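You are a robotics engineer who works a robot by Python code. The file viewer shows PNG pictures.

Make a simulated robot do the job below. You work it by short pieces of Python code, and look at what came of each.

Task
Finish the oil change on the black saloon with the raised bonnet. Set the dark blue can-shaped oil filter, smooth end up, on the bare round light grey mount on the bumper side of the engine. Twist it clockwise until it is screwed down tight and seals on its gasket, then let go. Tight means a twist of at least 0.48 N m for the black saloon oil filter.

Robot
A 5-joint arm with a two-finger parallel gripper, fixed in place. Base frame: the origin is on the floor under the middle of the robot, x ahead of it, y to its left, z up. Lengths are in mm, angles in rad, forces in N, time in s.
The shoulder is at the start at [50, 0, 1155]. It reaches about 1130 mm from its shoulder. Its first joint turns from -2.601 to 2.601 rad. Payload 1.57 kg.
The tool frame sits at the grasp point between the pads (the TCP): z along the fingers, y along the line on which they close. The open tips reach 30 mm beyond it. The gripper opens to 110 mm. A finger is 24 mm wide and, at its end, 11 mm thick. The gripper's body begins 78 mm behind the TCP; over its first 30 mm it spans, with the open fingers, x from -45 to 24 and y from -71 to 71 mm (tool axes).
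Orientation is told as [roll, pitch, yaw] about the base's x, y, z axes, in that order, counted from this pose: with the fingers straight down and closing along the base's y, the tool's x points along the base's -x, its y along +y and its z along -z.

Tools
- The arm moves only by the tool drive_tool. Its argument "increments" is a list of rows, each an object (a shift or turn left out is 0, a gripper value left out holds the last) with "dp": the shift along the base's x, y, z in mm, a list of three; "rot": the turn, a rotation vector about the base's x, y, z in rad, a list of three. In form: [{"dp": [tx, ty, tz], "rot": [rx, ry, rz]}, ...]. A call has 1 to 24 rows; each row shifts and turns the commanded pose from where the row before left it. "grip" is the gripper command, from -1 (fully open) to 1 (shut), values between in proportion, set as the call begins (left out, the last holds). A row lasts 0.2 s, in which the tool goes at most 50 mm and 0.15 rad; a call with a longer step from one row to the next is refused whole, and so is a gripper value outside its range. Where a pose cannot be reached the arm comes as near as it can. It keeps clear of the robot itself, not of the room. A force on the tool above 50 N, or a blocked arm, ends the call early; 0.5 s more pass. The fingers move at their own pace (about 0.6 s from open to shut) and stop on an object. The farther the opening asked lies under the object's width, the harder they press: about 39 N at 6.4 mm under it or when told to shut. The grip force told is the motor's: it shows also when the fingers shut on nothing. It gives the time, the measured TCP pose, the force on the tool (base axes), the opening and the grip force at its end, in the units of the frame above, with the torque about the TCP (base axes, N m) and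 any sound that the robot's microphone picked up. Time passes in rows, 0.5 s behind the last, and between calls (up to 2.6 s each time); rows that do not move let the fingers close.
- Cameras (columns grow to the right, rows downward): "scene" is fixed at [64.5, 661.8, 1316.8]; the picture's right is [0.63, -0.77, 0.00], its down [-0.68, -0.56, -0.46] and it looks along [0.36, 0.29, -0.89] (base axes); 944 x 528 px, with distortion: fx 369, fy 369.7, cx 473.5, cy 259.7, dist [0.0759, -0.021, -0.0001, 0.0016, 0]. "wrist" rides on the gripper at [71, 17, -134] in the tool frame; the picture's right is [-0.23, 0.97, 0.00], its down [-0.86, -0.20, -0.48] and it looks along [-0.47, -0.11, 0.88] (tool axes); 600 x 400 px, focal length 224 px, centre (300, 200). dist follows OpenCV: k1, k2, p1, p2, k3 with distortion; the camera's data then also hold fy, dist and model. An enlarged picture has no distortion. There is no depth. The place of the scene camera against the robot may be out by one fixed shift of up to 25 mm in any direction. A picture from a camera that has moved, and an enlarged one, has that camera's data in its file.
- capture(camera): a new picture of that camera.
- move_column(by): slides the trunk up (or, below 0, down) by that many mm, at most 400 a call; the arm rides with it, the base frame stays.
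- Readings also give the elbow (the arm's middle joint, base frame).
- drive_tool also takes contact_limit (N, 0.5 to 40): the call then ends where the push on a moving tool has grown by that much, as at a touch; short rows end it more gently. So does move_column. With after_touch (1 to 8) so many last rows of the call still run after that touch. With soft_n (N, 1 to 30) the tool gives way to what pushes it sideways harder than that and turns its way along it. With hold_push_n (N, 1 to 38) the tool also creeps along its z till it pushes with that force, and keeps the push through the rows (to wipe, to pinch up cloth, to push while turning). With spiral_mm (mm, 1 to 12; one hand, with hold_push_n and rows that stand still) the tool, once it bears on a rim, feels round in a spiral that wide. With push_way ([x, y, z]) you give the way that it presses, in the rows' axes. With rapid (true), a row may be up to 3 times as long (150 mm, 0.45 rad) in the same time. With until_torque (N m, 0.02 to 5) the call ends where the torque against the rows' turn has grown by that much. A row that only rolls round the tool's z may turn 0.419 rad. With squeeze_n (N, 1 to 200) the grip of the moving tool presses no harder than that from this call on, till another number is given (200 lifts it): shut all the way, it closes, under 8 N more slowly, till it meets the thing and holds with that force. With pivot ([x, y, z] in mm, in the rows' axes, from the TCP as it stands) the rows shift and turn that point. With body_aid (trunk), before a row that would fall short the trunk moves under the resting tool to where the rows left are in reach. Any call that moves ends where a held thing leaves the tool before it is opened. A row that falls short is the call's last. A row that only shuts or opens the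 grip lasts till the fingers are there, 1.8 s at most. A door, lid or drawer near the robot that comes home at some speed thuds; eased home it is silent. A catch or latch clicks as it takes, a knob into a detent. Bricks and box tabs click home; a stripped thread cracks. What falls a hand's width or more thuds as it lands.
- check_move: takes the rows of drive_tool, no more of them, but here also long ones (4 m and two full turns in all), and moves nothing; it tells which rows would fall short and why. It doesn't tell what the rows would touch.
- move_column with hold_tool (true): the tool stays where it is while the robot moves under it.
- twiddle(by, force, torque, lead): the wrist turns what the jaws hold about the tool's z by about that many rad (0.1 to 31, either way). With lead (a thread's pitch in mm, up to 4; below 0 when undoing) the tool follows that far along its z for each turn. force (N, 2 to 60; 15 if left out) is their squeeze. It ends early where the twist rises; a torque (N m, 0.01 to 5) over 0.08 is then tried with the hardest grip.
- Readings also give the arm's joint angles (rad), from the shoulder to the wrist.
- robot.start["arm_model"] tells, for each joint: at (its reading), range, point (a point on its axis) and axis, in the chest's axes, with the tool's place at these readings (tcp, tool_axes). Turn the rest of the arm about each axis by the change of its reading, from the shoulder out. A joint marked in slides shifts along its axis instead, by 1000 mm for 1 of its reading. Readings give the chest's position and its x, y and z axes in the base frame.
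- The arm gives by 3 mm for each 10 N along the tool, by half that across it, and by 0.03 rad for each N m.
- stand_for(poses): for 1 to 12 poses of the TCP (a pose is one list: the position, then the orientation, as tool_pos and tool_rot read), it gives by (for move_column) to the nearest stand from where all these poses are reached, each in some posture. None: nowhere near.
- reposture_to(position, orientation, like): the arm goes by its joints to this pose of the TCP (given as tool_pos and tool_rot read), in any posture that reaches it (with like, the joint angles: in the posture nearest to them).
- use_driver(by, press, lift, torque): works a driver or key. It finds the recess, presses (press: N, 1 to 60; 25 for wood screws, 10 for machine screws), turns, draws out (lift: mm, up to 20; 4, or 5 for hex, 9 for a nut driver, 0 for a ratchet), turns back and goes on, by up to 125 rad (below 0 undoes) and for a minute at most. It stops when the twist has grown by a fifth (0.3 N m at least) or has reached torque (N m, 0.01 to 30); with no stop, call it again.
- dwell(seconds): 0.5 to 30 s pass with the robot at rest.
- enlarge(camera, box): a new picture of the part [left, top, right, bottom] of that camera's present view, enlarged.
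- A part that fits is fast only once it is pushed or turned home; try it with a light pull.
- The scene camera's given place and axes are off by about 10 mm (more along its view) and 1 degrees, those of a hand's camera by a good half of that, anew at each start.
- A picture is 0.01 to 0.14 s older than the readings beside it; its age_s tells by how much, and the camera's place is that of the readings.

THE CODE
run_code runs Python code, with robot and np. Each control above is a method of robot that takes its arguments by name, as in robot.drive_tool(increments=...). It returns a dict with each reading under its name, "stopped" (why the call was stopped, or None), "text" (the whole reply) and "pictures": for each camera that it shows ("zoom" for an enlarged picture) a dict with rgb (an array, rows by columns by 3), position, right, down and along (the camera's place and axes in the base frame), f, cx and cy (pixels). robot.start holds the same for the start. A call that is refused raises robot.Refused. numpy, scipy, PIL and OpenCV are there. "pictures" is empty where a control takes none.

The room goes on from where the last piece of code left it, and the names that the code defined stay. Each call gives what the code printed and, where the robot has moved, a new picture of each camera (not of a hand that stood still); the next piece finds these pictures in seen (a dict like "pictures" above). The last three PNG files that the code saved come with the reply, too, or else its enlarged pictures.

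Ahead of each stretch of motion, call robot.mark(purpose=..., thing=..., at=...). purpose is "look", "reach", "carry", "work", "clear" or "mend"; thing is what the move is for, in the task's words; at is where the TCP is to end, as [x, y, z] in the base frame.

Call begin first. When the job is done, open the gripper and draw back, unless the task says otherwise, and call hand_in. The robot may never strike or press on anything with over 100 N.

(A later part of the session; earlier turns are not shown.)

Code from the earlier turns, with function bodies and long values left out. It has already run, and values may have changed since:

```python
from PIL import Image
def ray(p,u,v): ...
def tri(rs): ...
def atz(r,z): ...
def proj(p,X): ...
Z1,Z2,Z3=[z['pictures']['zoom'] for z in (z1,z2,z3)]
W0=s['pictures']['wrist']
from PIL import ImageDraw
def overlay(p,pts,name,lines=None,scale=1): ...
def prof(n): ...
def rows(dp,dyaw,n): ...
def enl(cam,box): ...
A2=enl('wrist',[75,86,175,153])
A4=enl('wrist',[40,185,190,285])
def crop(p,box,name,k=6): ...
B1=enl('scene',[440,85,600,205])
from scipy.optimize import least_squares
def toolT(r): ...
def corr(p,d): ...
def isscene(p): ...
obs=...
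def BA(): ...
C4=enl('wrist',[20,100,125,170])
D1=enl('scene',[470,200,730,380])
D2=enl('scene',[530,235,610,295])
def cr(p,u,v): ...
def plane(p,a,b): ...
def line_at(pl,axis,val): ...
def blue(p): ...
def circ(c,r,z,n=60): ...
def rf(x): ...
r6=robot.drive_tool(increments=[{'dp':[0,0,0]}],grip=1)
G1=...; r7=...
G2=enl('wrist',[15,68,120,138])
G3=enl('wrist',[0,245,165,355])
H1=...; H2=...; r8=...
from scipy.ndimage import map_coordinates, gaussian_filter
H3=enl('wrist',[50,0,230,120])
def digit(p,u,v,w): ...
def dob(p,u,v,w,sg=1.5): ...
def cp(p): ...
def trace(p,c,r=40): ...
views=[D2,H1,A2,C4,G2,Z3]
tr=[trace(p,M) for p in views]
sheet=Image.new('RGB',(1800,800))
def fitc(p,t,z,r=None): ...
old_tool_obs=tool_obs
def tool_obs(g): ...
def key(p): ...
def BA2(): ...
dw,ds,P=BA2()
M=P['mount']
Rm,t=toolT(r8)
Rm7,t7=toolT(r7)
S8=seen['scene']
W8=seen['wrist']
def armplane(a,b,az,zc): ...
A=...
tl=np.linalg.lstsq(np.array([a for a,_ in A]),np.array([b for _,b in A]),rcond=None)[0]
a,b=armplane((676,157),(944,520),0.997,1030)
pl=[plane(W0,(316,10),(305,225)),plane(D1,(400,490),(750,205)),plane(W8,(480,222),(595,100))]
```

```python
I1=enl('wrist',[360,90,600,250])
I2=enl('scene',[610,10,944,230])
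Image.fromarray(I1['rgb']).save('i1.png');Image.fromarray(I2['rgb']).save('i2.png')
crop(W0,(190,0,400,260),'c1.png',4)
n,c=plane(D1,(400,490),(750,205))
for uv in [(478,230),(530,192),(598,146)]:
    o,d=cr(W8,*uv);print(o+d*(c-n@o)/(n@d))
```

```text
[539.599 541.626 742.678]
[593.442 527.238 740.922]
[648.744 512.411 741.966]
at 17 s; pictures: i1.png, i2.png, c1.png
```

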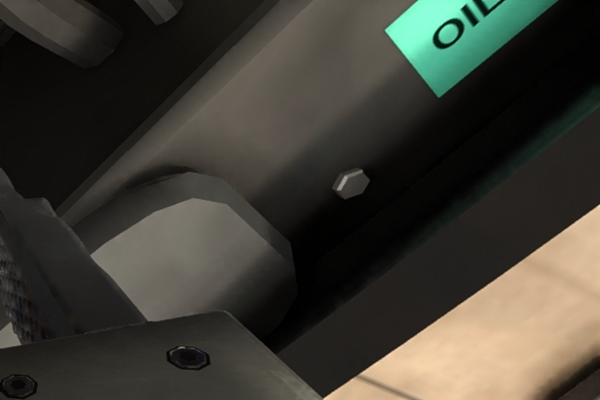

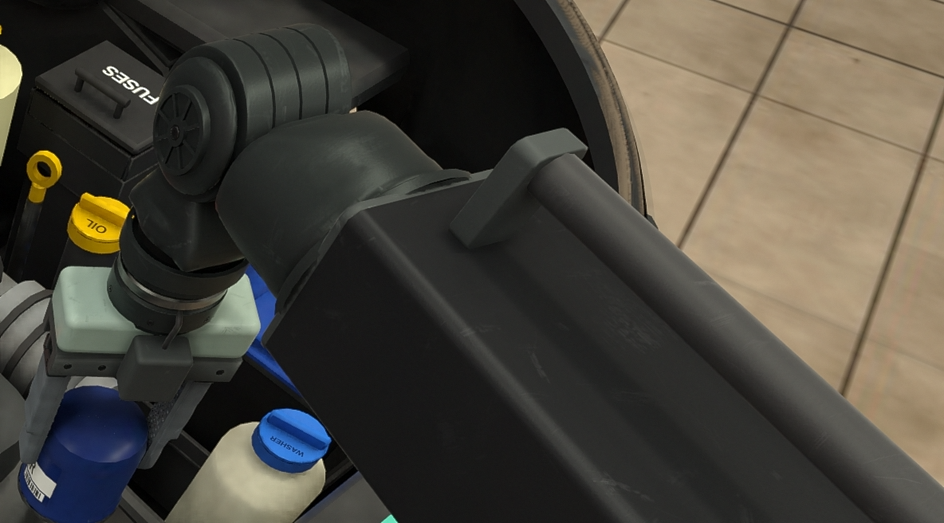

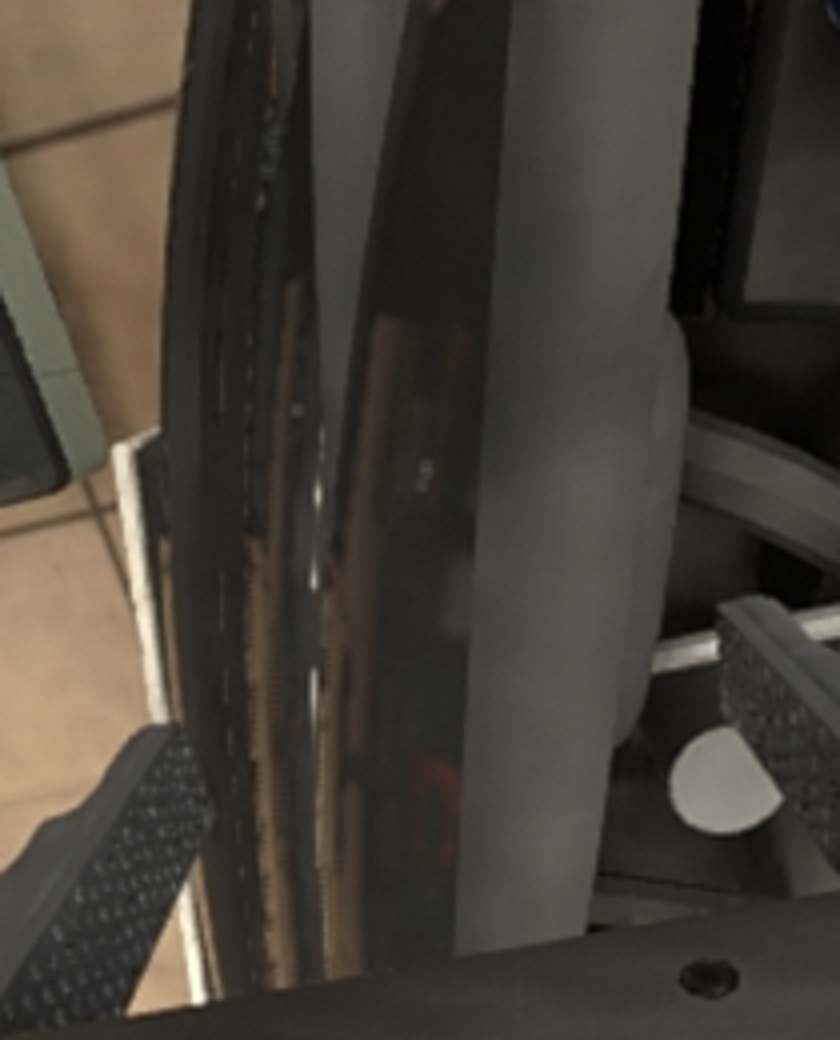

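```python
az=0.997;lat=np.array([-np.sin(az),np.cos(az),0]);fw=np.array([np.cos(az),np.sin(az),0]);o=np.array([49,0,1030.])
def rs_(x):
    L,w,ht,hb=x
    Pp=[o+L*fw+w*lat+[0,0,ht],o+L*fw+w*lat+[0,0,-hb]]
    return np.r_[(proj(cp(I2),np.array(Pp))-[[352,212],[265,345]]).ravel(),ht-hb]
sec=least_squares(rs_,[750,50,50,50]);print(sec.x,sec.fun)
if sec.x[3]<75:
    robot.mark(purpose='carry',thing='dark blue oil filter',at=[524.5,737.5,603])
    r9=robot.drive_tool(increments=rows([-3.5,1.0,0],0,2));print(r9['tool_pos'],r9['tool_rot'])
    r10=robot.move_column(by=-171);print(r10['text'])
    J1=enl('wrist',[240,95,360,175])
    J2=enl('scene',[515,200,655,300])
```

```text
[774.031  35.805  35.641  35.641] [ 0.175  0.115 -0.207 -0.136 -0.   ]
[524.5, 738.0, 793.5] [0.004, 0.001, -2.514]
clock: 20.2
tool_pos: [524.8, 738.6, 620.4]
tool_rot: [0.002, 0.001, -2.514]
force: [0.4, 0.2, -2.9]
wrist_torque: [-0.01, -0.02, -0.01]
finger_gap: 71.9
finger_force: 38.6
joint angles: [-1.0, 0.0, 0.0, 0.358, -0.002, -1.569, -2.768]
elbow: [469.5, 653.6, 858.8]
trunk travel left (down, up): [-354.0, 616.0]
chest position: [0.3, -0.3, 858.6]
chest axes: [[1.0, 0.0, -0.0002], [0.0, 1.0, -0.0003], [0.0002, 0.0003, 1.0]]
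at 20 s; pictures: scene, wrist, 066_zoom.png, 067_zoom.png
```

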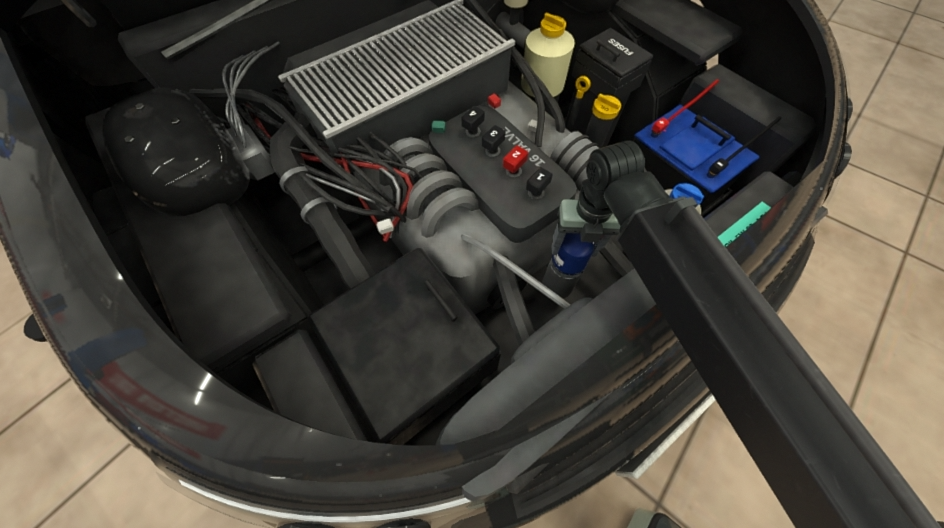

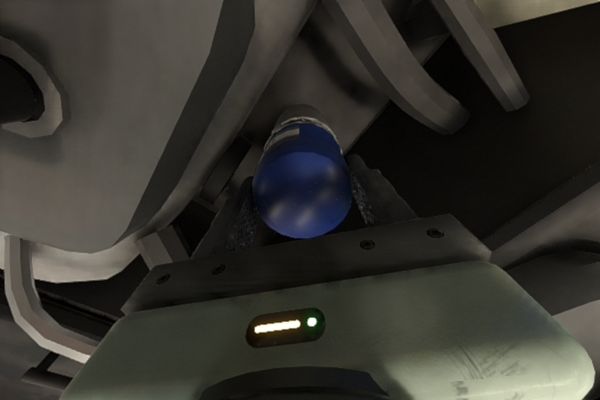

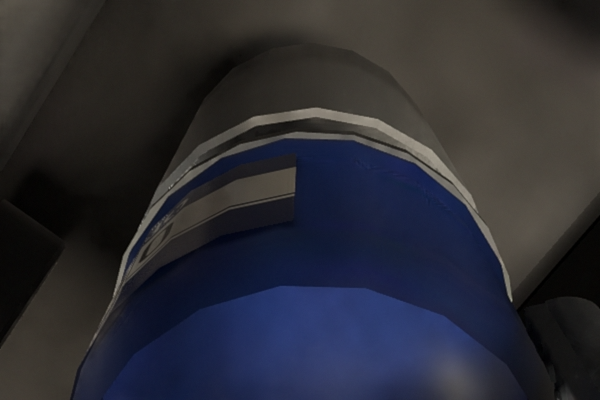

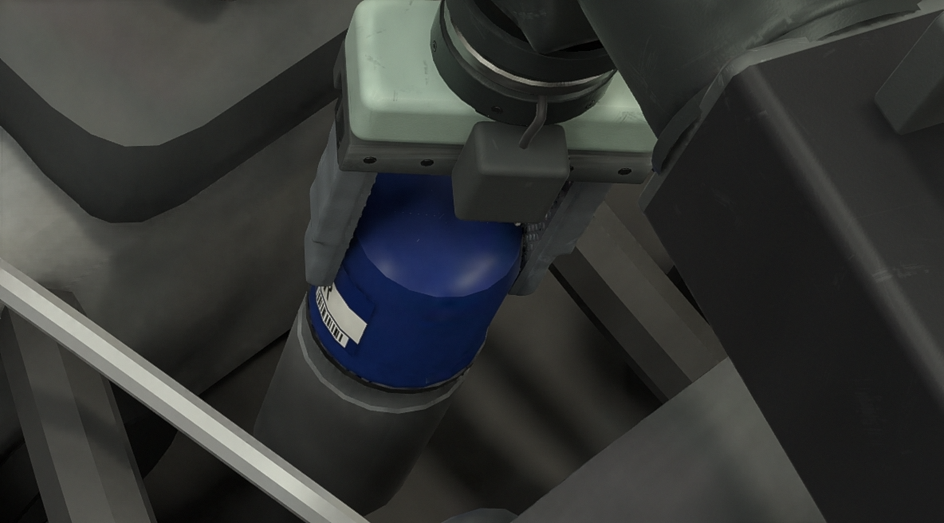

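```python
J3=enl('scene',[535,235,605,295])
fr=[(J1,[(296,130),(353,133),(408,151),(453,181),(487,224),(508,272),(240,143),(192,169),(153,208),(125,255)]),
    (J2,[(307,310),(312,335),(327,359),(350,378),(378,390),(407,394),(435,389),(458,378)])]
mr=[(J1,[(316,107),(255,116),(200,144),(160,183),(378,118),(430,148),(470,193)]),
    (D2,[(305,249),(317,293),(343,332),(381,362),(426,379),(473,384),(519,376),(557,356),(585,326),(599,288),(599,246),(307,211)]),
    (H1,[(301,113),(337,119),(370,136),(396,166),(411,203),(265,119),(232,137),(206,166),(191,202)])]
def fit3(data,x0):
    f=least_squares(lambda x:[np.linalg.norm(atz(cr(p,u,v),x[2])[:2]-x[:2])-x[3] for p,Q in data for u,v in Q],x0)
    print(f.x,f.fun.round(1));return f.x
a=fit3(fr,[524,738,548,39]);b=fit3(mr,[524,738,530,40]);print(a-b)
overlay(cp(J3),[],'o1.png',[circ(a,a[3],a[2]),circ(b,b[3],b[2])])
overlay(cp(J1),[],'o2.png',[circ(a,a[3],a[2]),circ(b,b[3],b[2])],scale=2)
```

```text
[524.551 738.552 549.53   39.548] [-0.  -0.1 -0.1  0.  -0.1 -0.1  0.   0.2  0.2  0.5 -0.8 -0.2  0.1  0.1  0.1  0.2 -0.1  0.1]
[524.712 738.76  529.121  39.734] [ 0.4  0.5  0.6  0.7  0.4  0.1 -0.1 -0.5 -0.3  0.1  0.3  0.  -0.1  0.   0.1  0.3  0.2  0.3 -0.3 -0.5 -0.5 -0.2 -0.4 -0.5 -0.4 -0.2 -0.1 -0. ]
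[-0.161 -0.207 20.408 -0.186]
at 20 s; pictures: o1.png, o2.png
```

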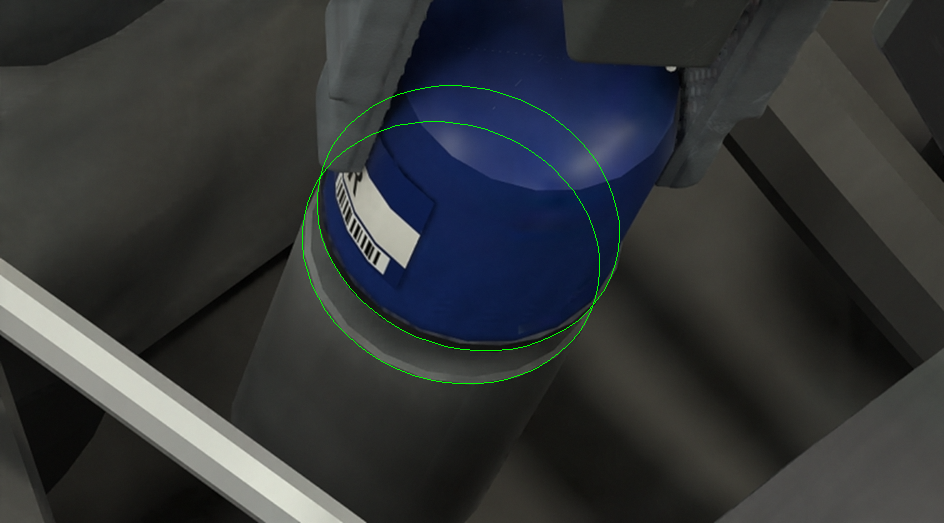

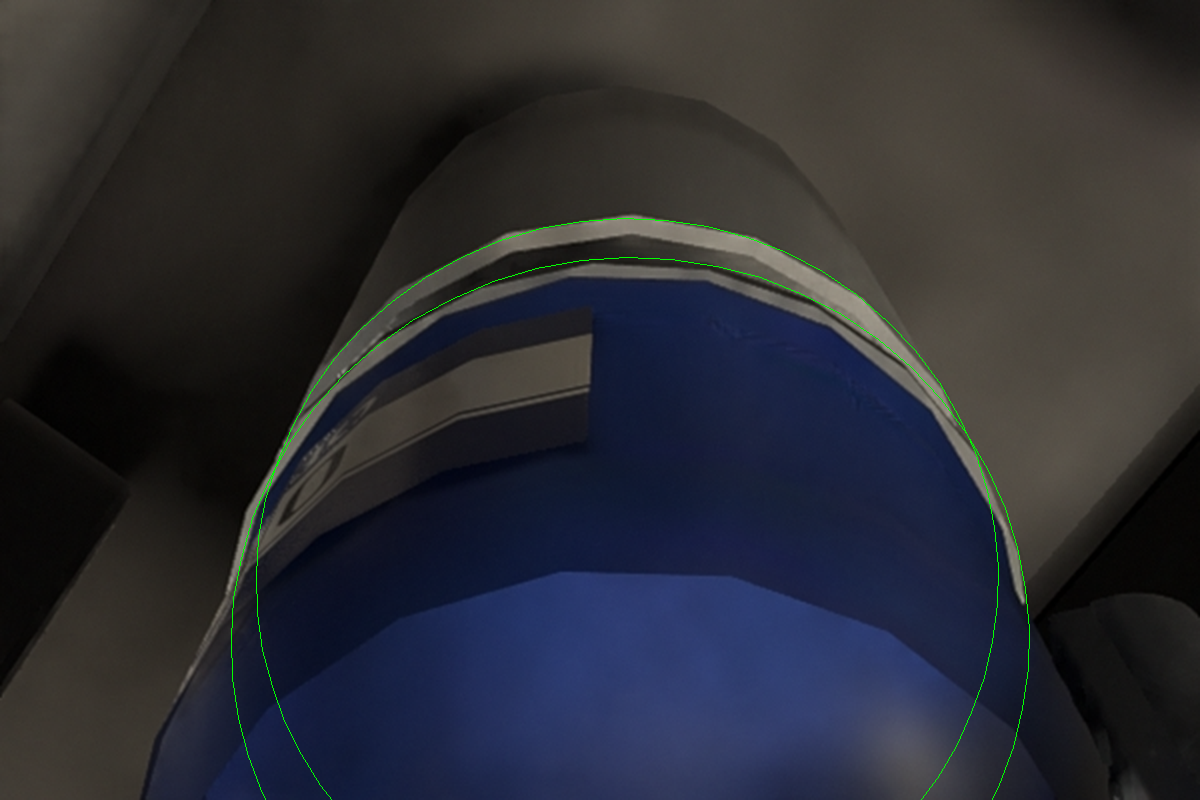

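```python
r11=robot.move_column(by=-20,contact_limit=5);print(r11['text'])
K1=enl('wrist',[240,95,360,175])
K2=enl('scene',[535,235,605,295])
```

```text
clock: 21.8
tool_pos: [525.5, 738.1, 609.7]
tool_rot: [-0.001, 0.001, -2.514]
force: [0.5, 0.8, -3.1]
wrist_torque: [-0.01, -0.01, -0.03]
finger_gap: 71.8
finger_force: 38.8
joint angles: [-0.998, 0.0, 0.0, 0.358, -0.002, -1.569, -2.77]
elbow: [471.3, 657.8, 846.7]
trunk travel left (down, up): [-343.0, 627.0]
chest position: [0.2, -0.2, 846.7]
chest axes: [[1.0, 0.0, -0.0004], [0.0, 1.0, -0.0005], [0.0004, 0.0005, 1.0]]
stopped: the force on the tool changed by as much as was asked; the commanded pose is now the measured one
at 22 s; pictures: scene, wrist, 071_zoom.png, 072_zoom.png
```

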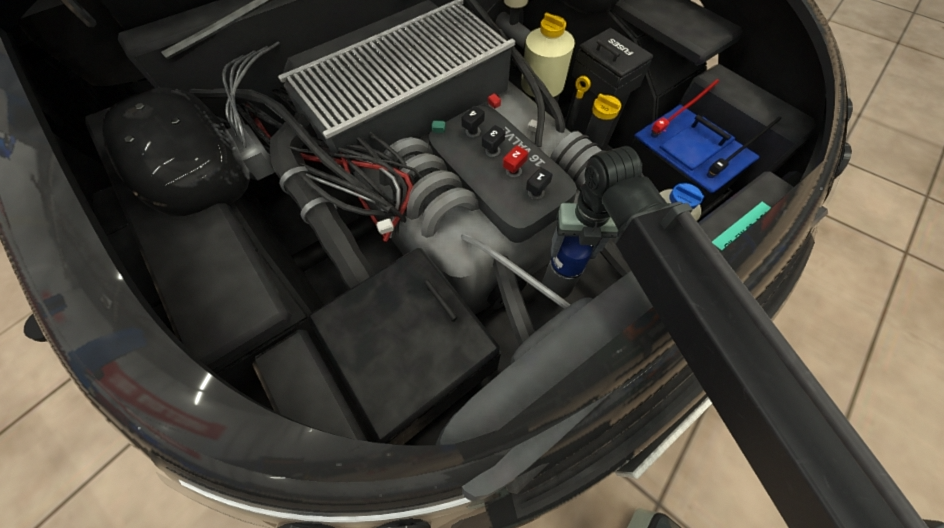

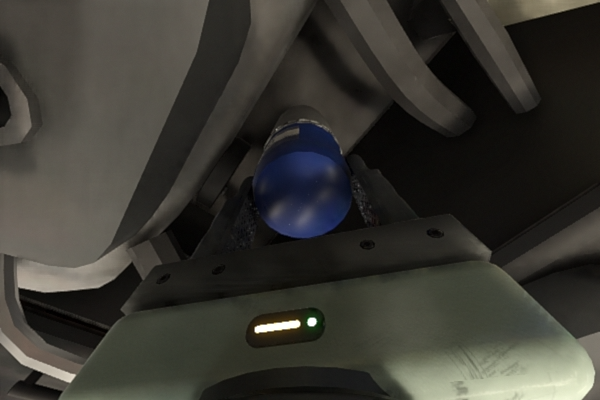

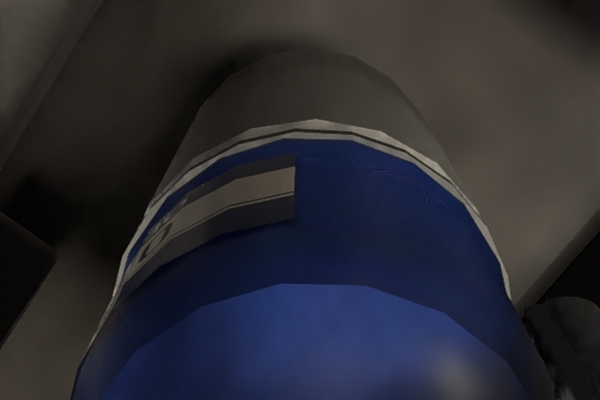

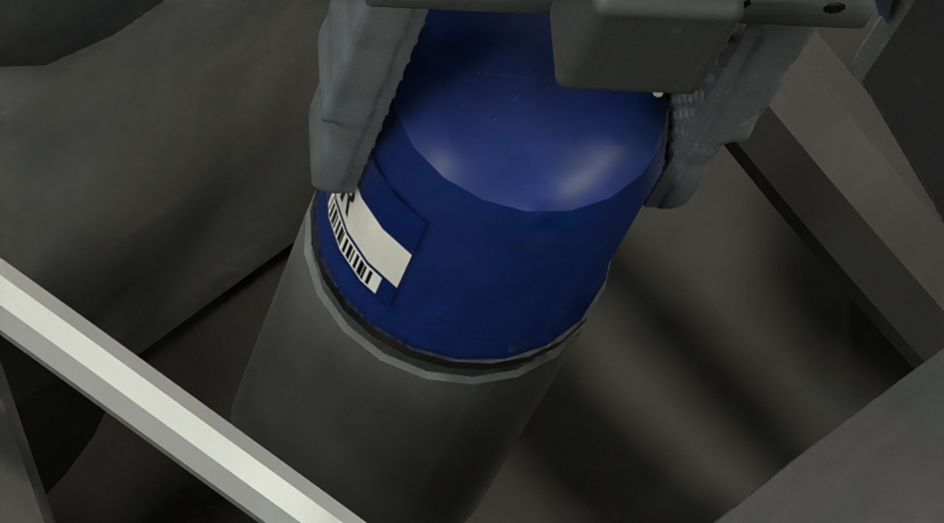

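```python
robot.mark(purpose='work',thing='dark blue oil filter on the light grey mount',at=[525,738.3,607])
r12=robot.move_column(by=-4);print(r12['text'])
K3=enl('wrist',[240,95,360,175])
K4=enl('scene',[535,235,605,295])
```

```text
clock: 22.4
tool_pos: [525.1, 737.7, 609.6]
tool_rot: [0.002, 0.006, -2.512]
force: [1.1, 1.5, 26.9]
wrist_torque: [0.06, 0.05, 0.01]
finger_gap: 71.8
finger_force: 38.6
joint angles: [-0.998, 0.0, 0.0, 0.358, -0.002, -1.569, -2.768]
elbow: [475.2, 657.3, 844.7]
trunk travel left (down, up): [-339.0, 631.0]
chest position: [-1.3, -1.7, 844.1]
chest axes: [[1.0, 0.0, 0.0013], [0.0, 1.0, 0.0017], [-0.0013, -0.0017, 1.0]]
at 22 s; pictures: scene, wrist, 075_zoom.png, 076_zoom.png
```

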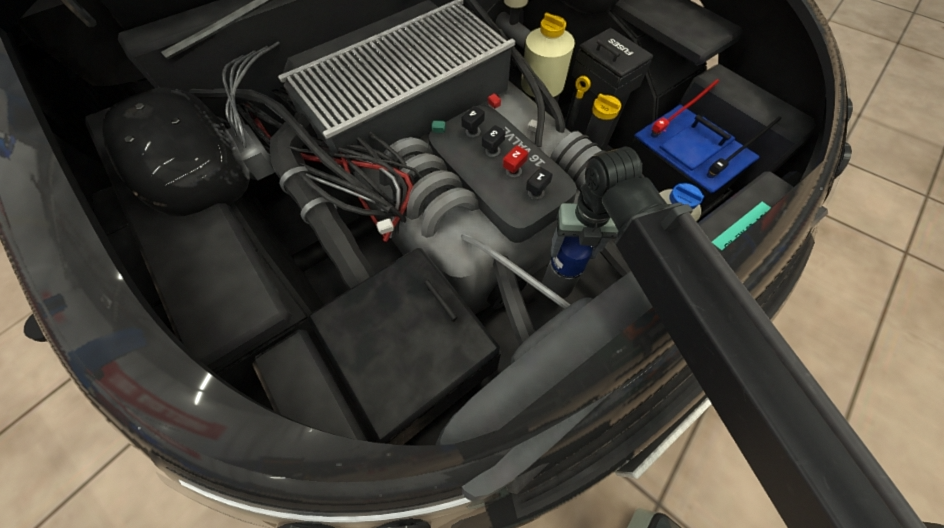

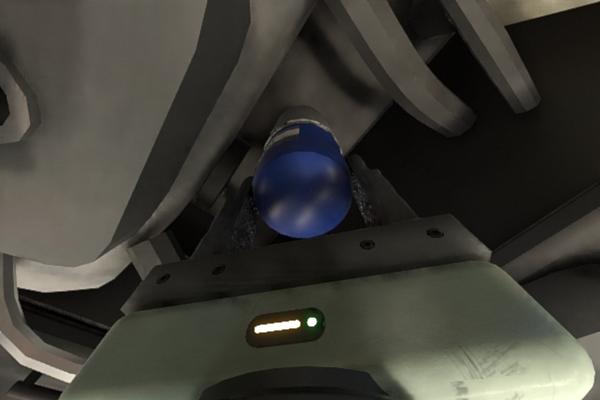

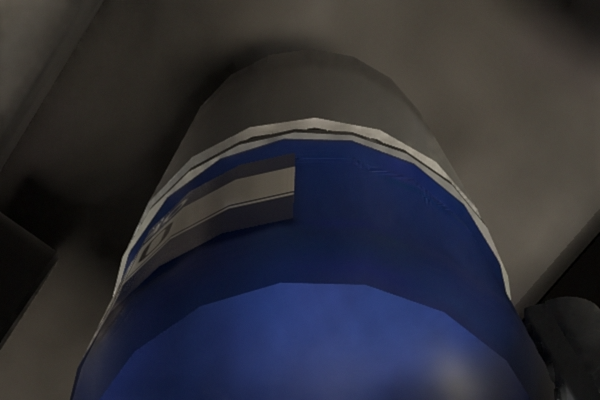

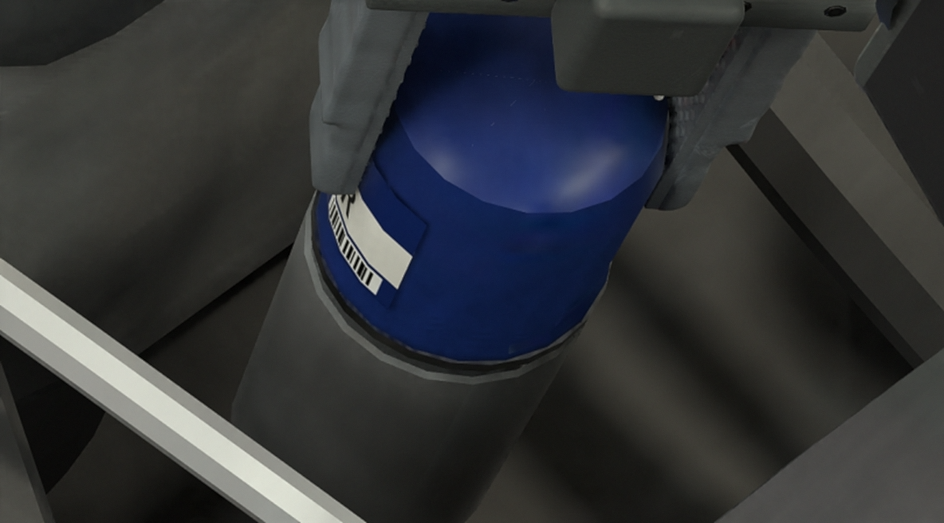

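```python
def turn(steps,**k):
    r=robot.drive_tool(increments=[{'rot':[0,0,-float(a)]} for a in steps],**k);print(r['text']);return r
r13=turn([0.08,0.16,0.24,0.28,0.28,0.28,0.28,0.24,0.16],until_torque=0.6)
L1=enl('wrist',[240,95,360,175])
L2=enl('scene',[535,235,605,295])
```

```text
clock: 24.6
tool_pos: [526.1, 738.6, 606.8]
tool_rot: [-0.003, 0.003, 1.775]
force: [0.3, 4.0, 15.1]
wrist_torque: [0.02, -0.05, 0.1]
finger_gap: 71.7
finger_force: 37.3
joint angles: [-1.0, 0.0, 0.0, 0.36, -0.005, -1.573, -0.775]
elbow: [469.4, 658.1, 844.8]
joints allow a turn about the tool's z of: [3.665, -2.094]
trunk travel left (down, up): [-339.0, 631.0]
chest position: [-0.0, -1.5, 845.6]
chest axes: [[1.0, 0.0, 0.0008], [0.0, 1.0, 0.0008], [-0.0008, -0.0008, 1.0]]
at 25 s; pictures: scene, wrist, 079_zoom.png, 080_zoom.png
```

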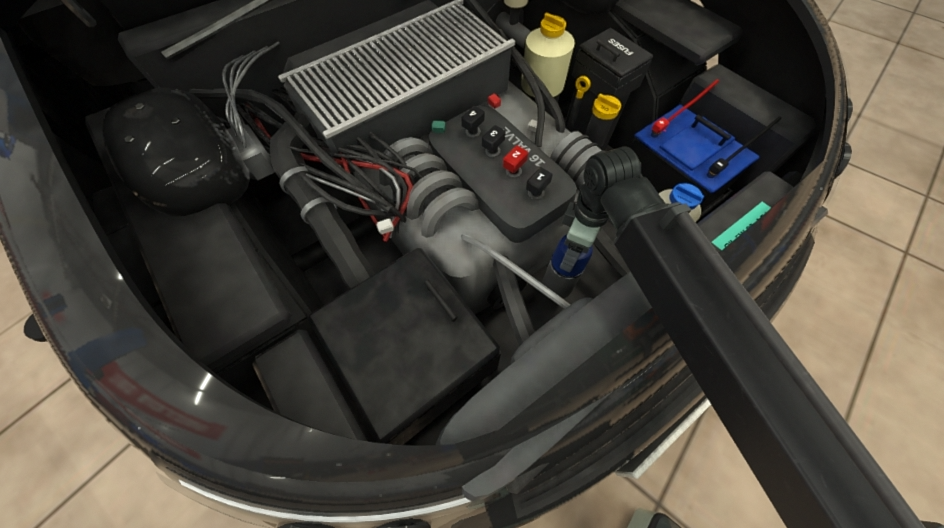

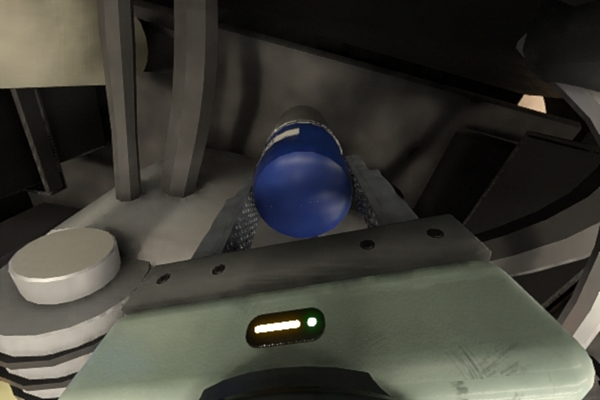

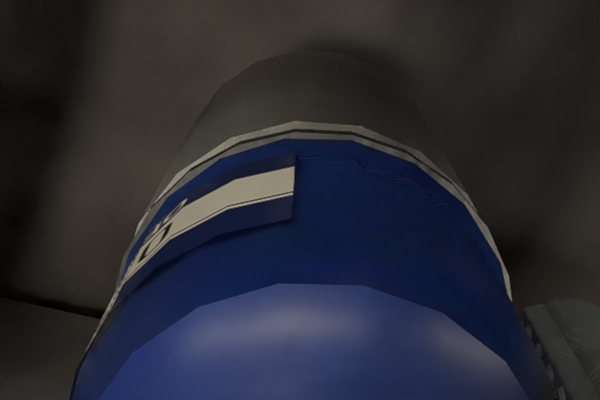

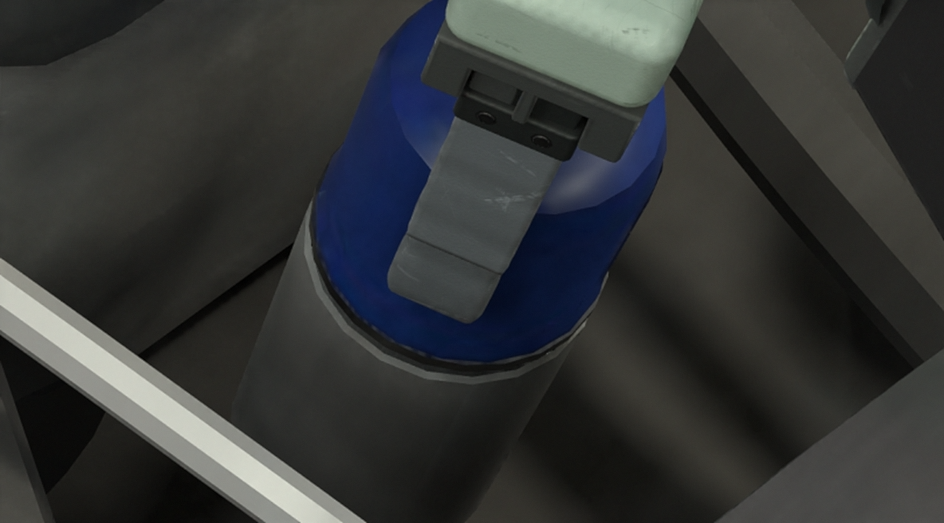

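```python
r14=turn([0.12,0.24,0.28,0.28,0.28,0.28,0.24,0.18,0.14]+[0.1]*15,until_torque=0.3)
L3=enl('wrist',[240,95,360,175])
L4=enl('scene',[535,235,605,295])
```

```text
clock: 29.7
tool_pos: [526.6, 738.4, 606.2]
tool_rot: [-0.004, 0.002, -1.775]
force: [-1.3, -1.9, -16.9]
wrist_torque: [0.1, -0.1, 0.09]
finger_gap: 71.7
finger_force: 36.4
joint angles: [-0.997, 0.0, 0.0, 0.356, 0.003, -1.567, 2.773]
elbow: [474.3, 652.8, 844.0]
joints allow a turn about the tool's z of: [0.175, -5.76]
trunk travel left (down, up): [-339.0, 631.0]
chest position: [0.5, 0.7, 844.3]
chest axes: [[1.0, 0.0, -0.0008], [0.0, 1.0, -0.0011], [0.0008, 0.0011, 1.0]]
at 30 s; pictures: scene, wrist, 083_zoom.png, 084_zoom.png
```

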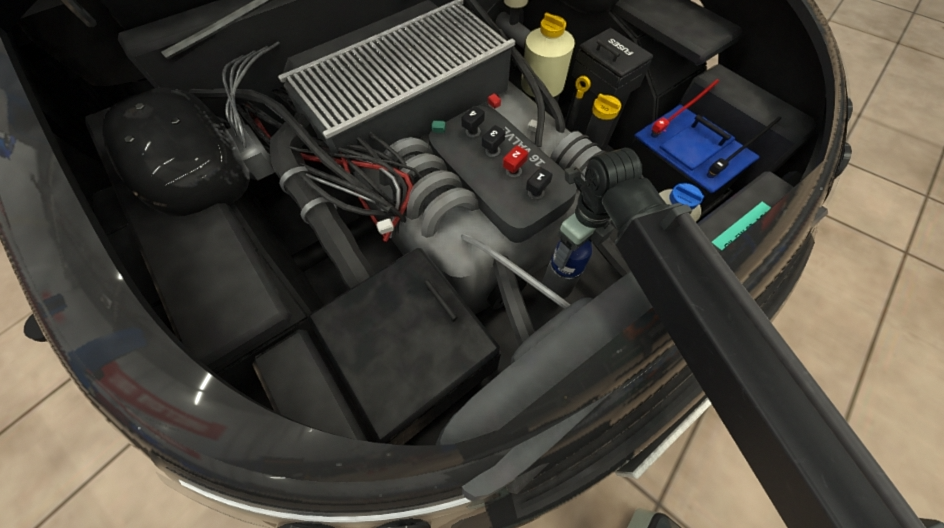

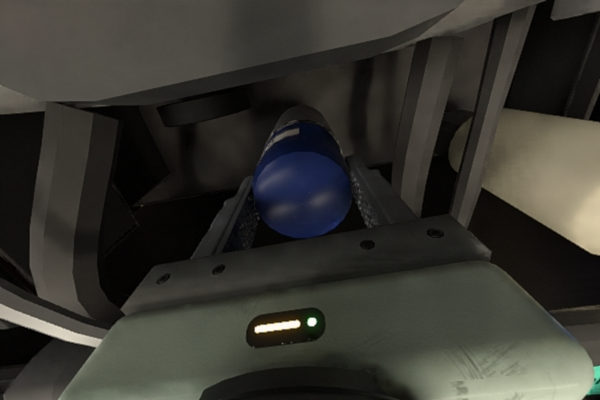

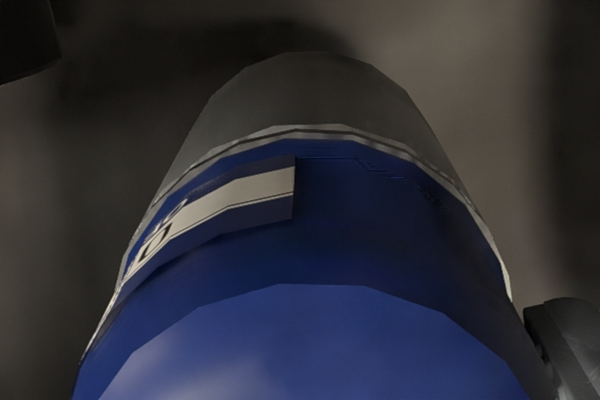

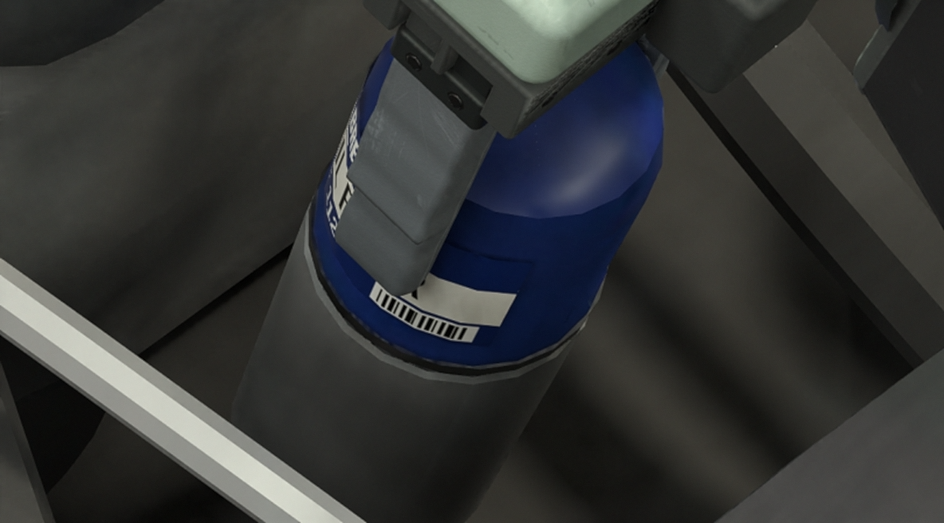

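```python
W14=seen['wrist']
W10=r10['pictures']['wrist'] if r10['pictures'] else dict(J1,f=224.5,cx=300.,cy=200.)
nn=np.array([np.sin(np.radians(13.8)),np.cos(np.radians(13.8)),0])
def dist_edge(pl):
    X,e=line_at(pl,0,540);return X,(X-M)@nn,e
print('cover top edge',dist_edge([plane(W10,(128,225),(225,5)),plane(Z2,(300,68),(400,5))]))
print('cover lower edge',dist_edge([plane(W10,(148,222),(245,65)),plane(Z2,(285,131),(440,27))]))
for z in (560,600,630,655):
    print(z,[round(float((atz(cr(W10,u,v),z)-M)@nn),1) for u,v in ((175,115),(200,140),(235,140))],[round(float((atz(cr(Z2,u,v),z)-M)@nn),1) for u,v in ((350,37),(360,82),(350,258))])
```

```text
cover top edge (array([540.   , 828.483, 629.761]), np.float64(91.39831898301969), array([-0., -0.]))
cover lower edge (array([540.   , 818.671, 596.384]), np.float64(81.86946744702716), array([0., 0.]))
560 [115.9, 89.6, 64.3] [120.4, 95.2, 18.8]
600 [102.3, 81.2, 60.9] [103.9, 80.0, 7.7]
630 [92.1, 74.8, 58.3] [91.6, 68.7, -0.5]
655 [83.6, 69.6, 56.1] [81.2, 59.2, -7.4]
at 30 s; pictures: none, as the robot has not moved
```

```python
robot.mark(purpose='work',thing='dark blue oil filter on the light grey mount',at=[525.5,738.3,605])
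back=[0,0,0,0.05,0.15,0.28]+[0.38]*10+[0.28,0.15,0.05]
r15=turn([-a for a in back],grip=-0.57)
N1=enl('scene',[535,235,605,295])
if r15['stopped'] is None:
    r16=robot.drive_tool(increments=[{'dp':[0,0,0]}],grip=1);print(r16['text'])
    r17=robot.move_column(by=-1.5);print(r17['text'])
    N2=enl('wrist',[240,95,360,175])
```

```text
clock: 34.8
tool_pos: [526.2, 737.7, 605.0]
tool_rot: [0.004, 0.002, 2.99]
force: [0.1, 0.8, -0.4]
wrist_torque: [0.01, 0.01, 0.0]
finger_gap: 86.5
finger_force: 0.0
joint angles: [-0.998, 0.0, 0.0, 0.358, -0.002, -1.574, -1.993]
elbow: [470.5, 654.7, 843.6]
joints allow a turn about the tool's z of: [4.887, -0.873]
trunk travel left (down, up): [-340.0, 630.0]
chest position: [0.9, 0.1, 844.2]
chest axes: [[1.0, 0.0, 0.0], [0.0, 1.0, -0.0001], [0.0, 0.0001, 1.0]]
clock: 36.2
tool_pos: [526.2, 738.0, 605.0]
tool_rot: [0.004, 0.002, 2.99]
force: [-0.2, 0.2, 0.1]
mean force: [-0.14, 0.26, -0.01]
wrist_torque: [-0.02, -0.01, 0.03]
finger_gap: 72.5
finger_force: 38.6
joint angles: [-1.0, 0.0, 0.0, 0.36, -0.002, -1.573, -1.991]
elbow: [470.5, 654.7, 843.6]
joints allow a turn about the tool's z of: [4.887, -0.873]
trunk travel left (down, up): [-340.0, 630.0]
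chest position: [0.9, 0.1, 844.2]
chest axes: [[1.0, 0.0, 0.0], [0.0, 1.0, -0.0001], [0.0, 0.0001, 1.0]]
clock: 36.7
tool_pos: [526.2, 738.0, 604.9]
tool_rot: [0.004, 0.002, 2.99]
force: [1.4, 0.8, 12.1]
wrist_torque: [-0.11, 0.04, 0.02]
finger_gap: 72.5
finger_force: 38.9
joint angles: [-0.998, 0.0, 0.0, 0.36, -0.002, -1.574, -1.991]
elbow: [475.9, 657.9, 843.6]
trunk travel left (down, up): [-338.0, 632.0]
chest position: [-0.3, -1.3, 843.1]
chest axes: [[1.0, 0.0, 0.0006], [0.0, 1.0, 0.0008], [-0.0006, -0.0008, 1.0]]
at 37 s; pictures: scene, wrist, 087_zoom.png, 090_zoom.png
```

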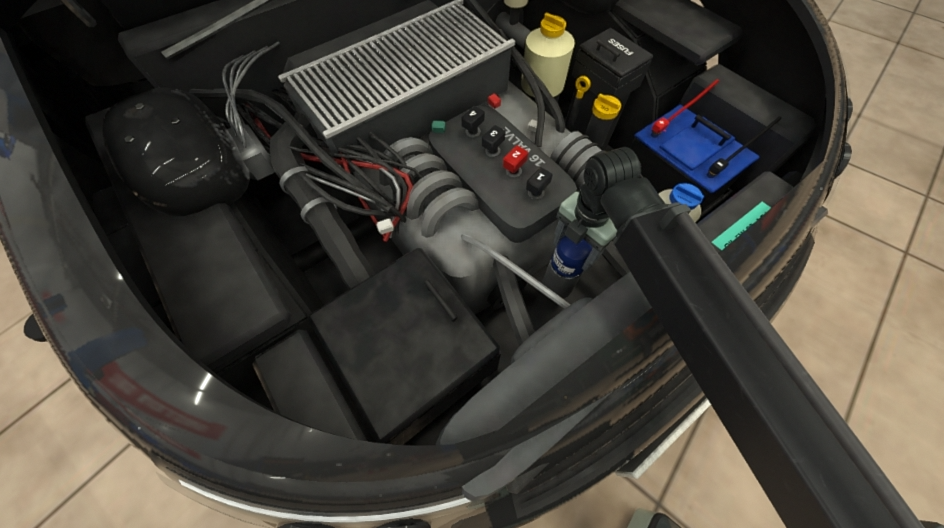

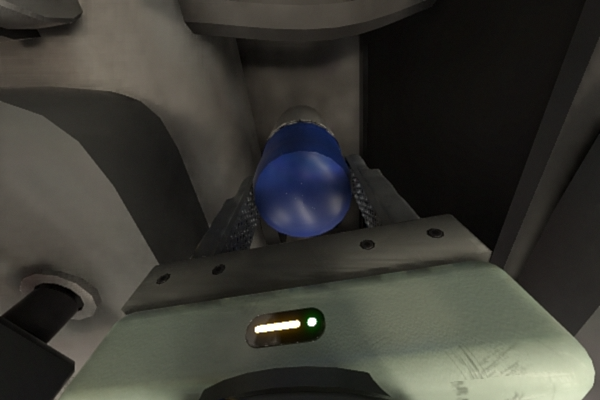

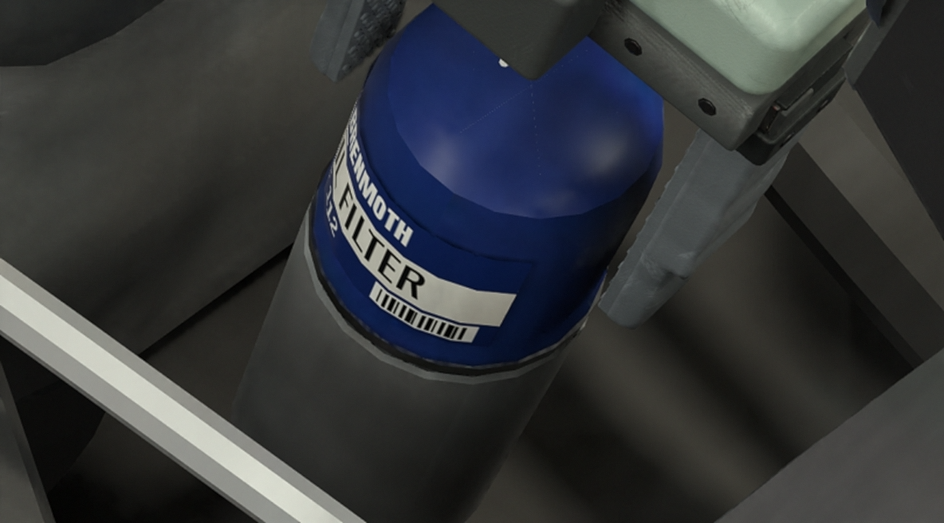

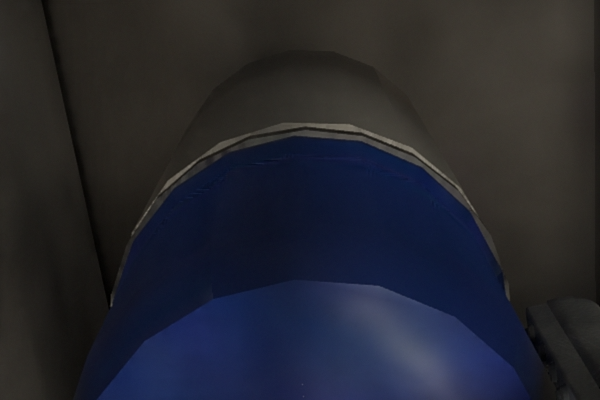

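```python
r18=turn([0.06]+[0.1]*23,until_torque=0.45)
O1=enl('wrist',[240,95,360,175])
O2=enl('scene',[535,235,605,295])
```

```text
clock: 41.8
tool_pos: [525.9, 739.0, 603.9]
tool_rot: [0.004, -0.001, 0.625]
force: [3.2, 0.0, -1.5]
wrist_torque: [-0.03, 0.04, 0.04]
finger_gap: 72.5
finger_force: 38.9
joint angles: [-0.998, 0.0, 0.0, 0.358, 0.003, -1.571, 0.372]
elbow: [470.6, 655.1, 844.2]
joints allow a turn about the tool's z of: [2.618, -3.316]
trunk travel left (down, up): [-338.0, 632.0]
chest position: [-0.6, 0.5, 842.7]
chest axes: [[1.0, 0.0, -0.0002], [0.0, 1.0, -0.0001], [0.0002, 0.0001, 1.0]]
at 42 s; pictures: scene, wrist, 093_zoom.png, 094_zoom.png
```

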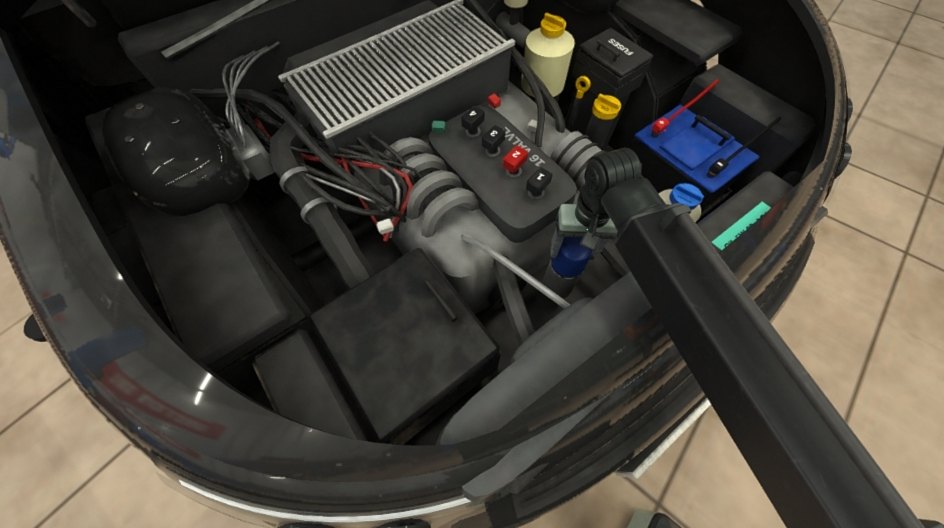

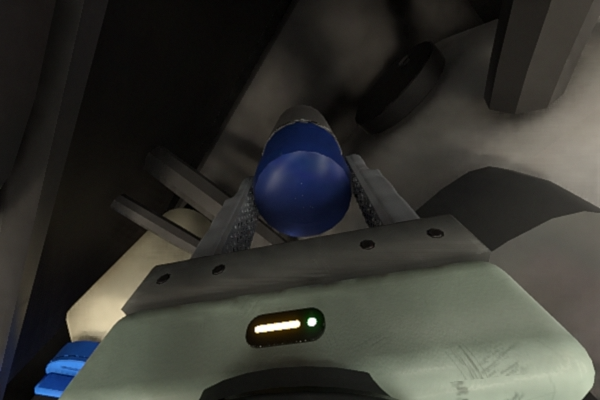

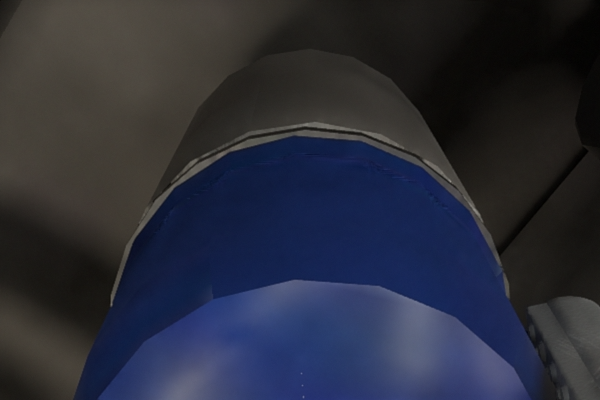

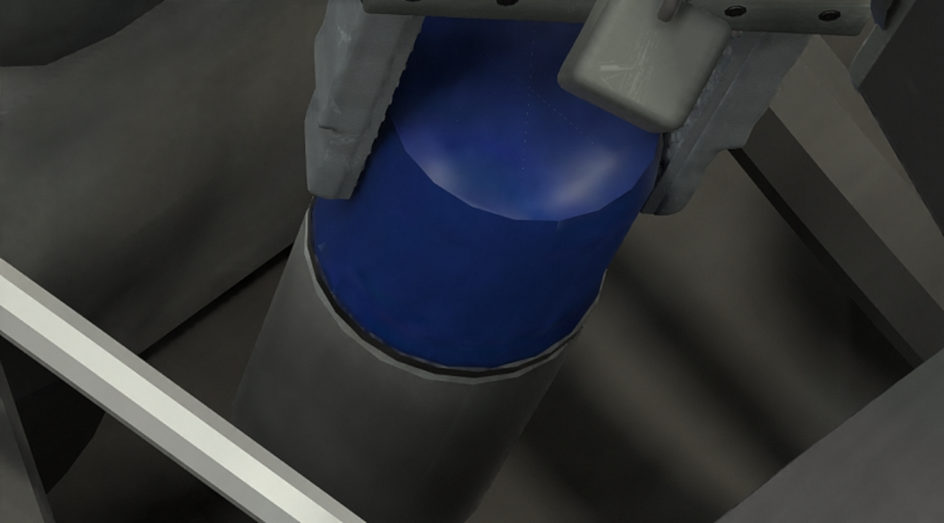

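```python
r19=turn([0.1]*24,until_torque=0.45)
O3=enl('wrist',[240,95,360,175])
O4=enl('scene',[535,235,605,295])
```

```text
clock: 45.5
tool_pos: [524.6, 738.5, 603.6]
tool_rot: [-0.003, 0.004, -0.937]
force: [1.4, 1.7, -4.7]
wrist_torque: [0.14, 0.01, -0.6]
finger_gap: 72.2
finger_force: 38.5
joint angles: [-0.998, 0.0, 0.0, 0.358, 0.003, -1.571, 1.936]
elbow: [470.6, 655.1, 844.2]
joints allow a turn about the tool's z of: [1.047, -4.887]
trunk travel left (down, up): [-338.0, 632.0]
chest position: [0.7, 1.1, 843.9]
chest axes: [[1.0, 0.0, -0.0007], [0.0, 1.0, -0.0009], [0.0007, 0.0009, 1.0]]
stopped in row 17: the torque grew by the amount asked; the commanded pose is now the measured one
at 46 s; pictures: scene, wrist, 097_zoom.png, 098_zoom.png
```

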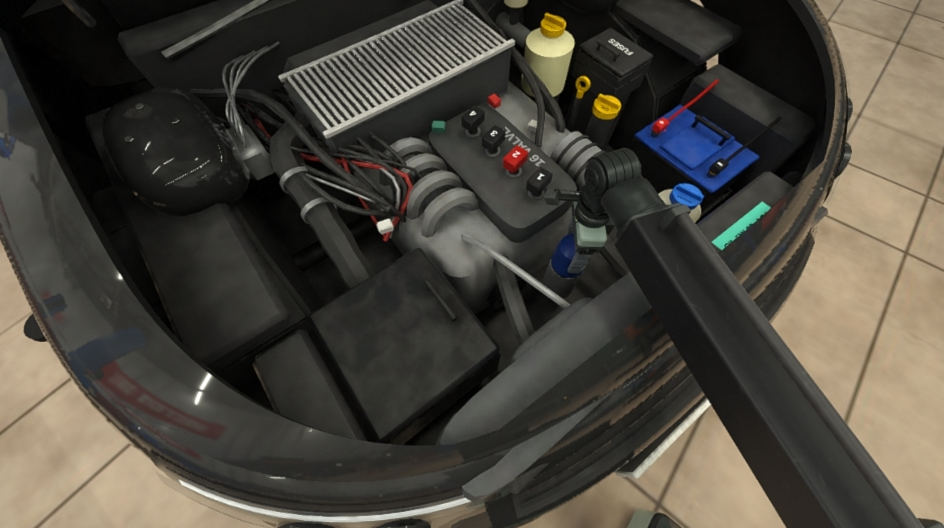

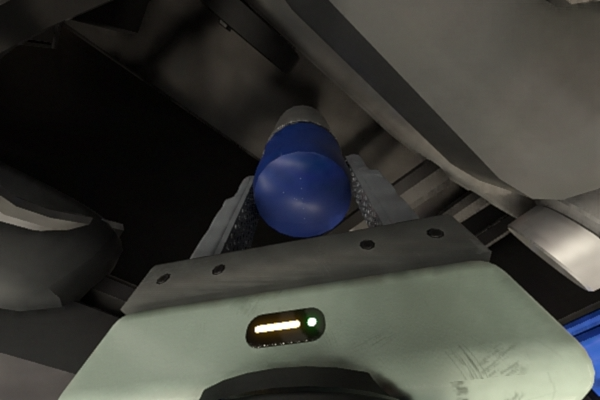

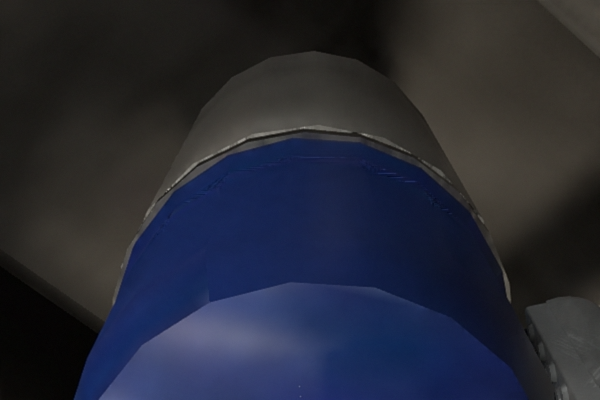

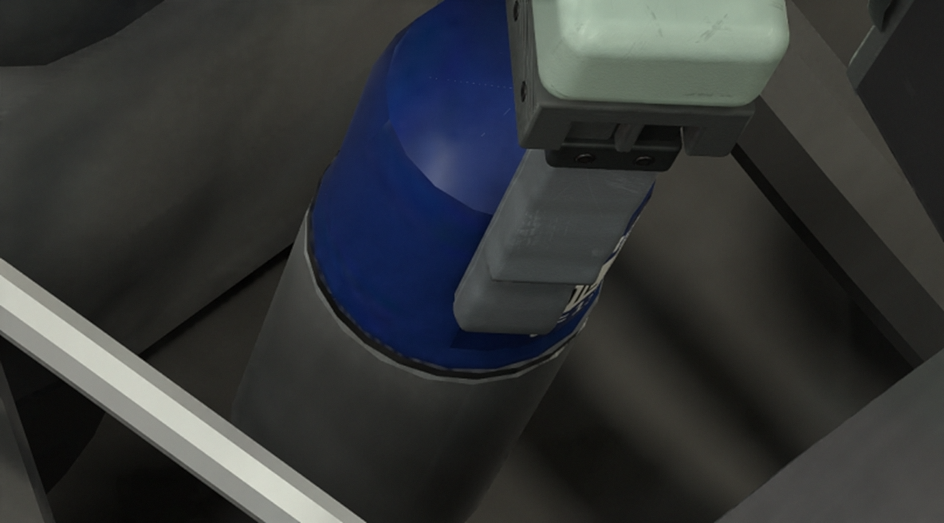

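```python
r20=turn([0.02,0.02,0.015,0,0])
```

```text
clock: 46.6
tool_pos: [524.5, 738.6, 603.6]
tool_rot: [0.0, -0.002, -0.944]
force: [3.0, 1.7, -3.6]
mean force: [2.44, 1.19, -4.07]
wrist_torque: [0.03, -0.02, 0.67]
finger_gap: 72.2
finger_force: 37.7
joint angles: [-1.0, 0.0, 0.0, 0.358, -0.003, -1.571, 1.944]
elbow: [470.1, 651.8, 845.8]
joints allow a turn about the tool's z of: [1.047, -4.887]
trunk travel left (down, up): [-338.0, 632.0]
chest position: [0.7, 1.0, 843.9]
chest axes: [[1.0, 0.0, -0.0007], [0.0, 1.0, -0.0008], [0.0007, 0.0008, 1.0]]
at 47 s; pictures: scene, wrist
```

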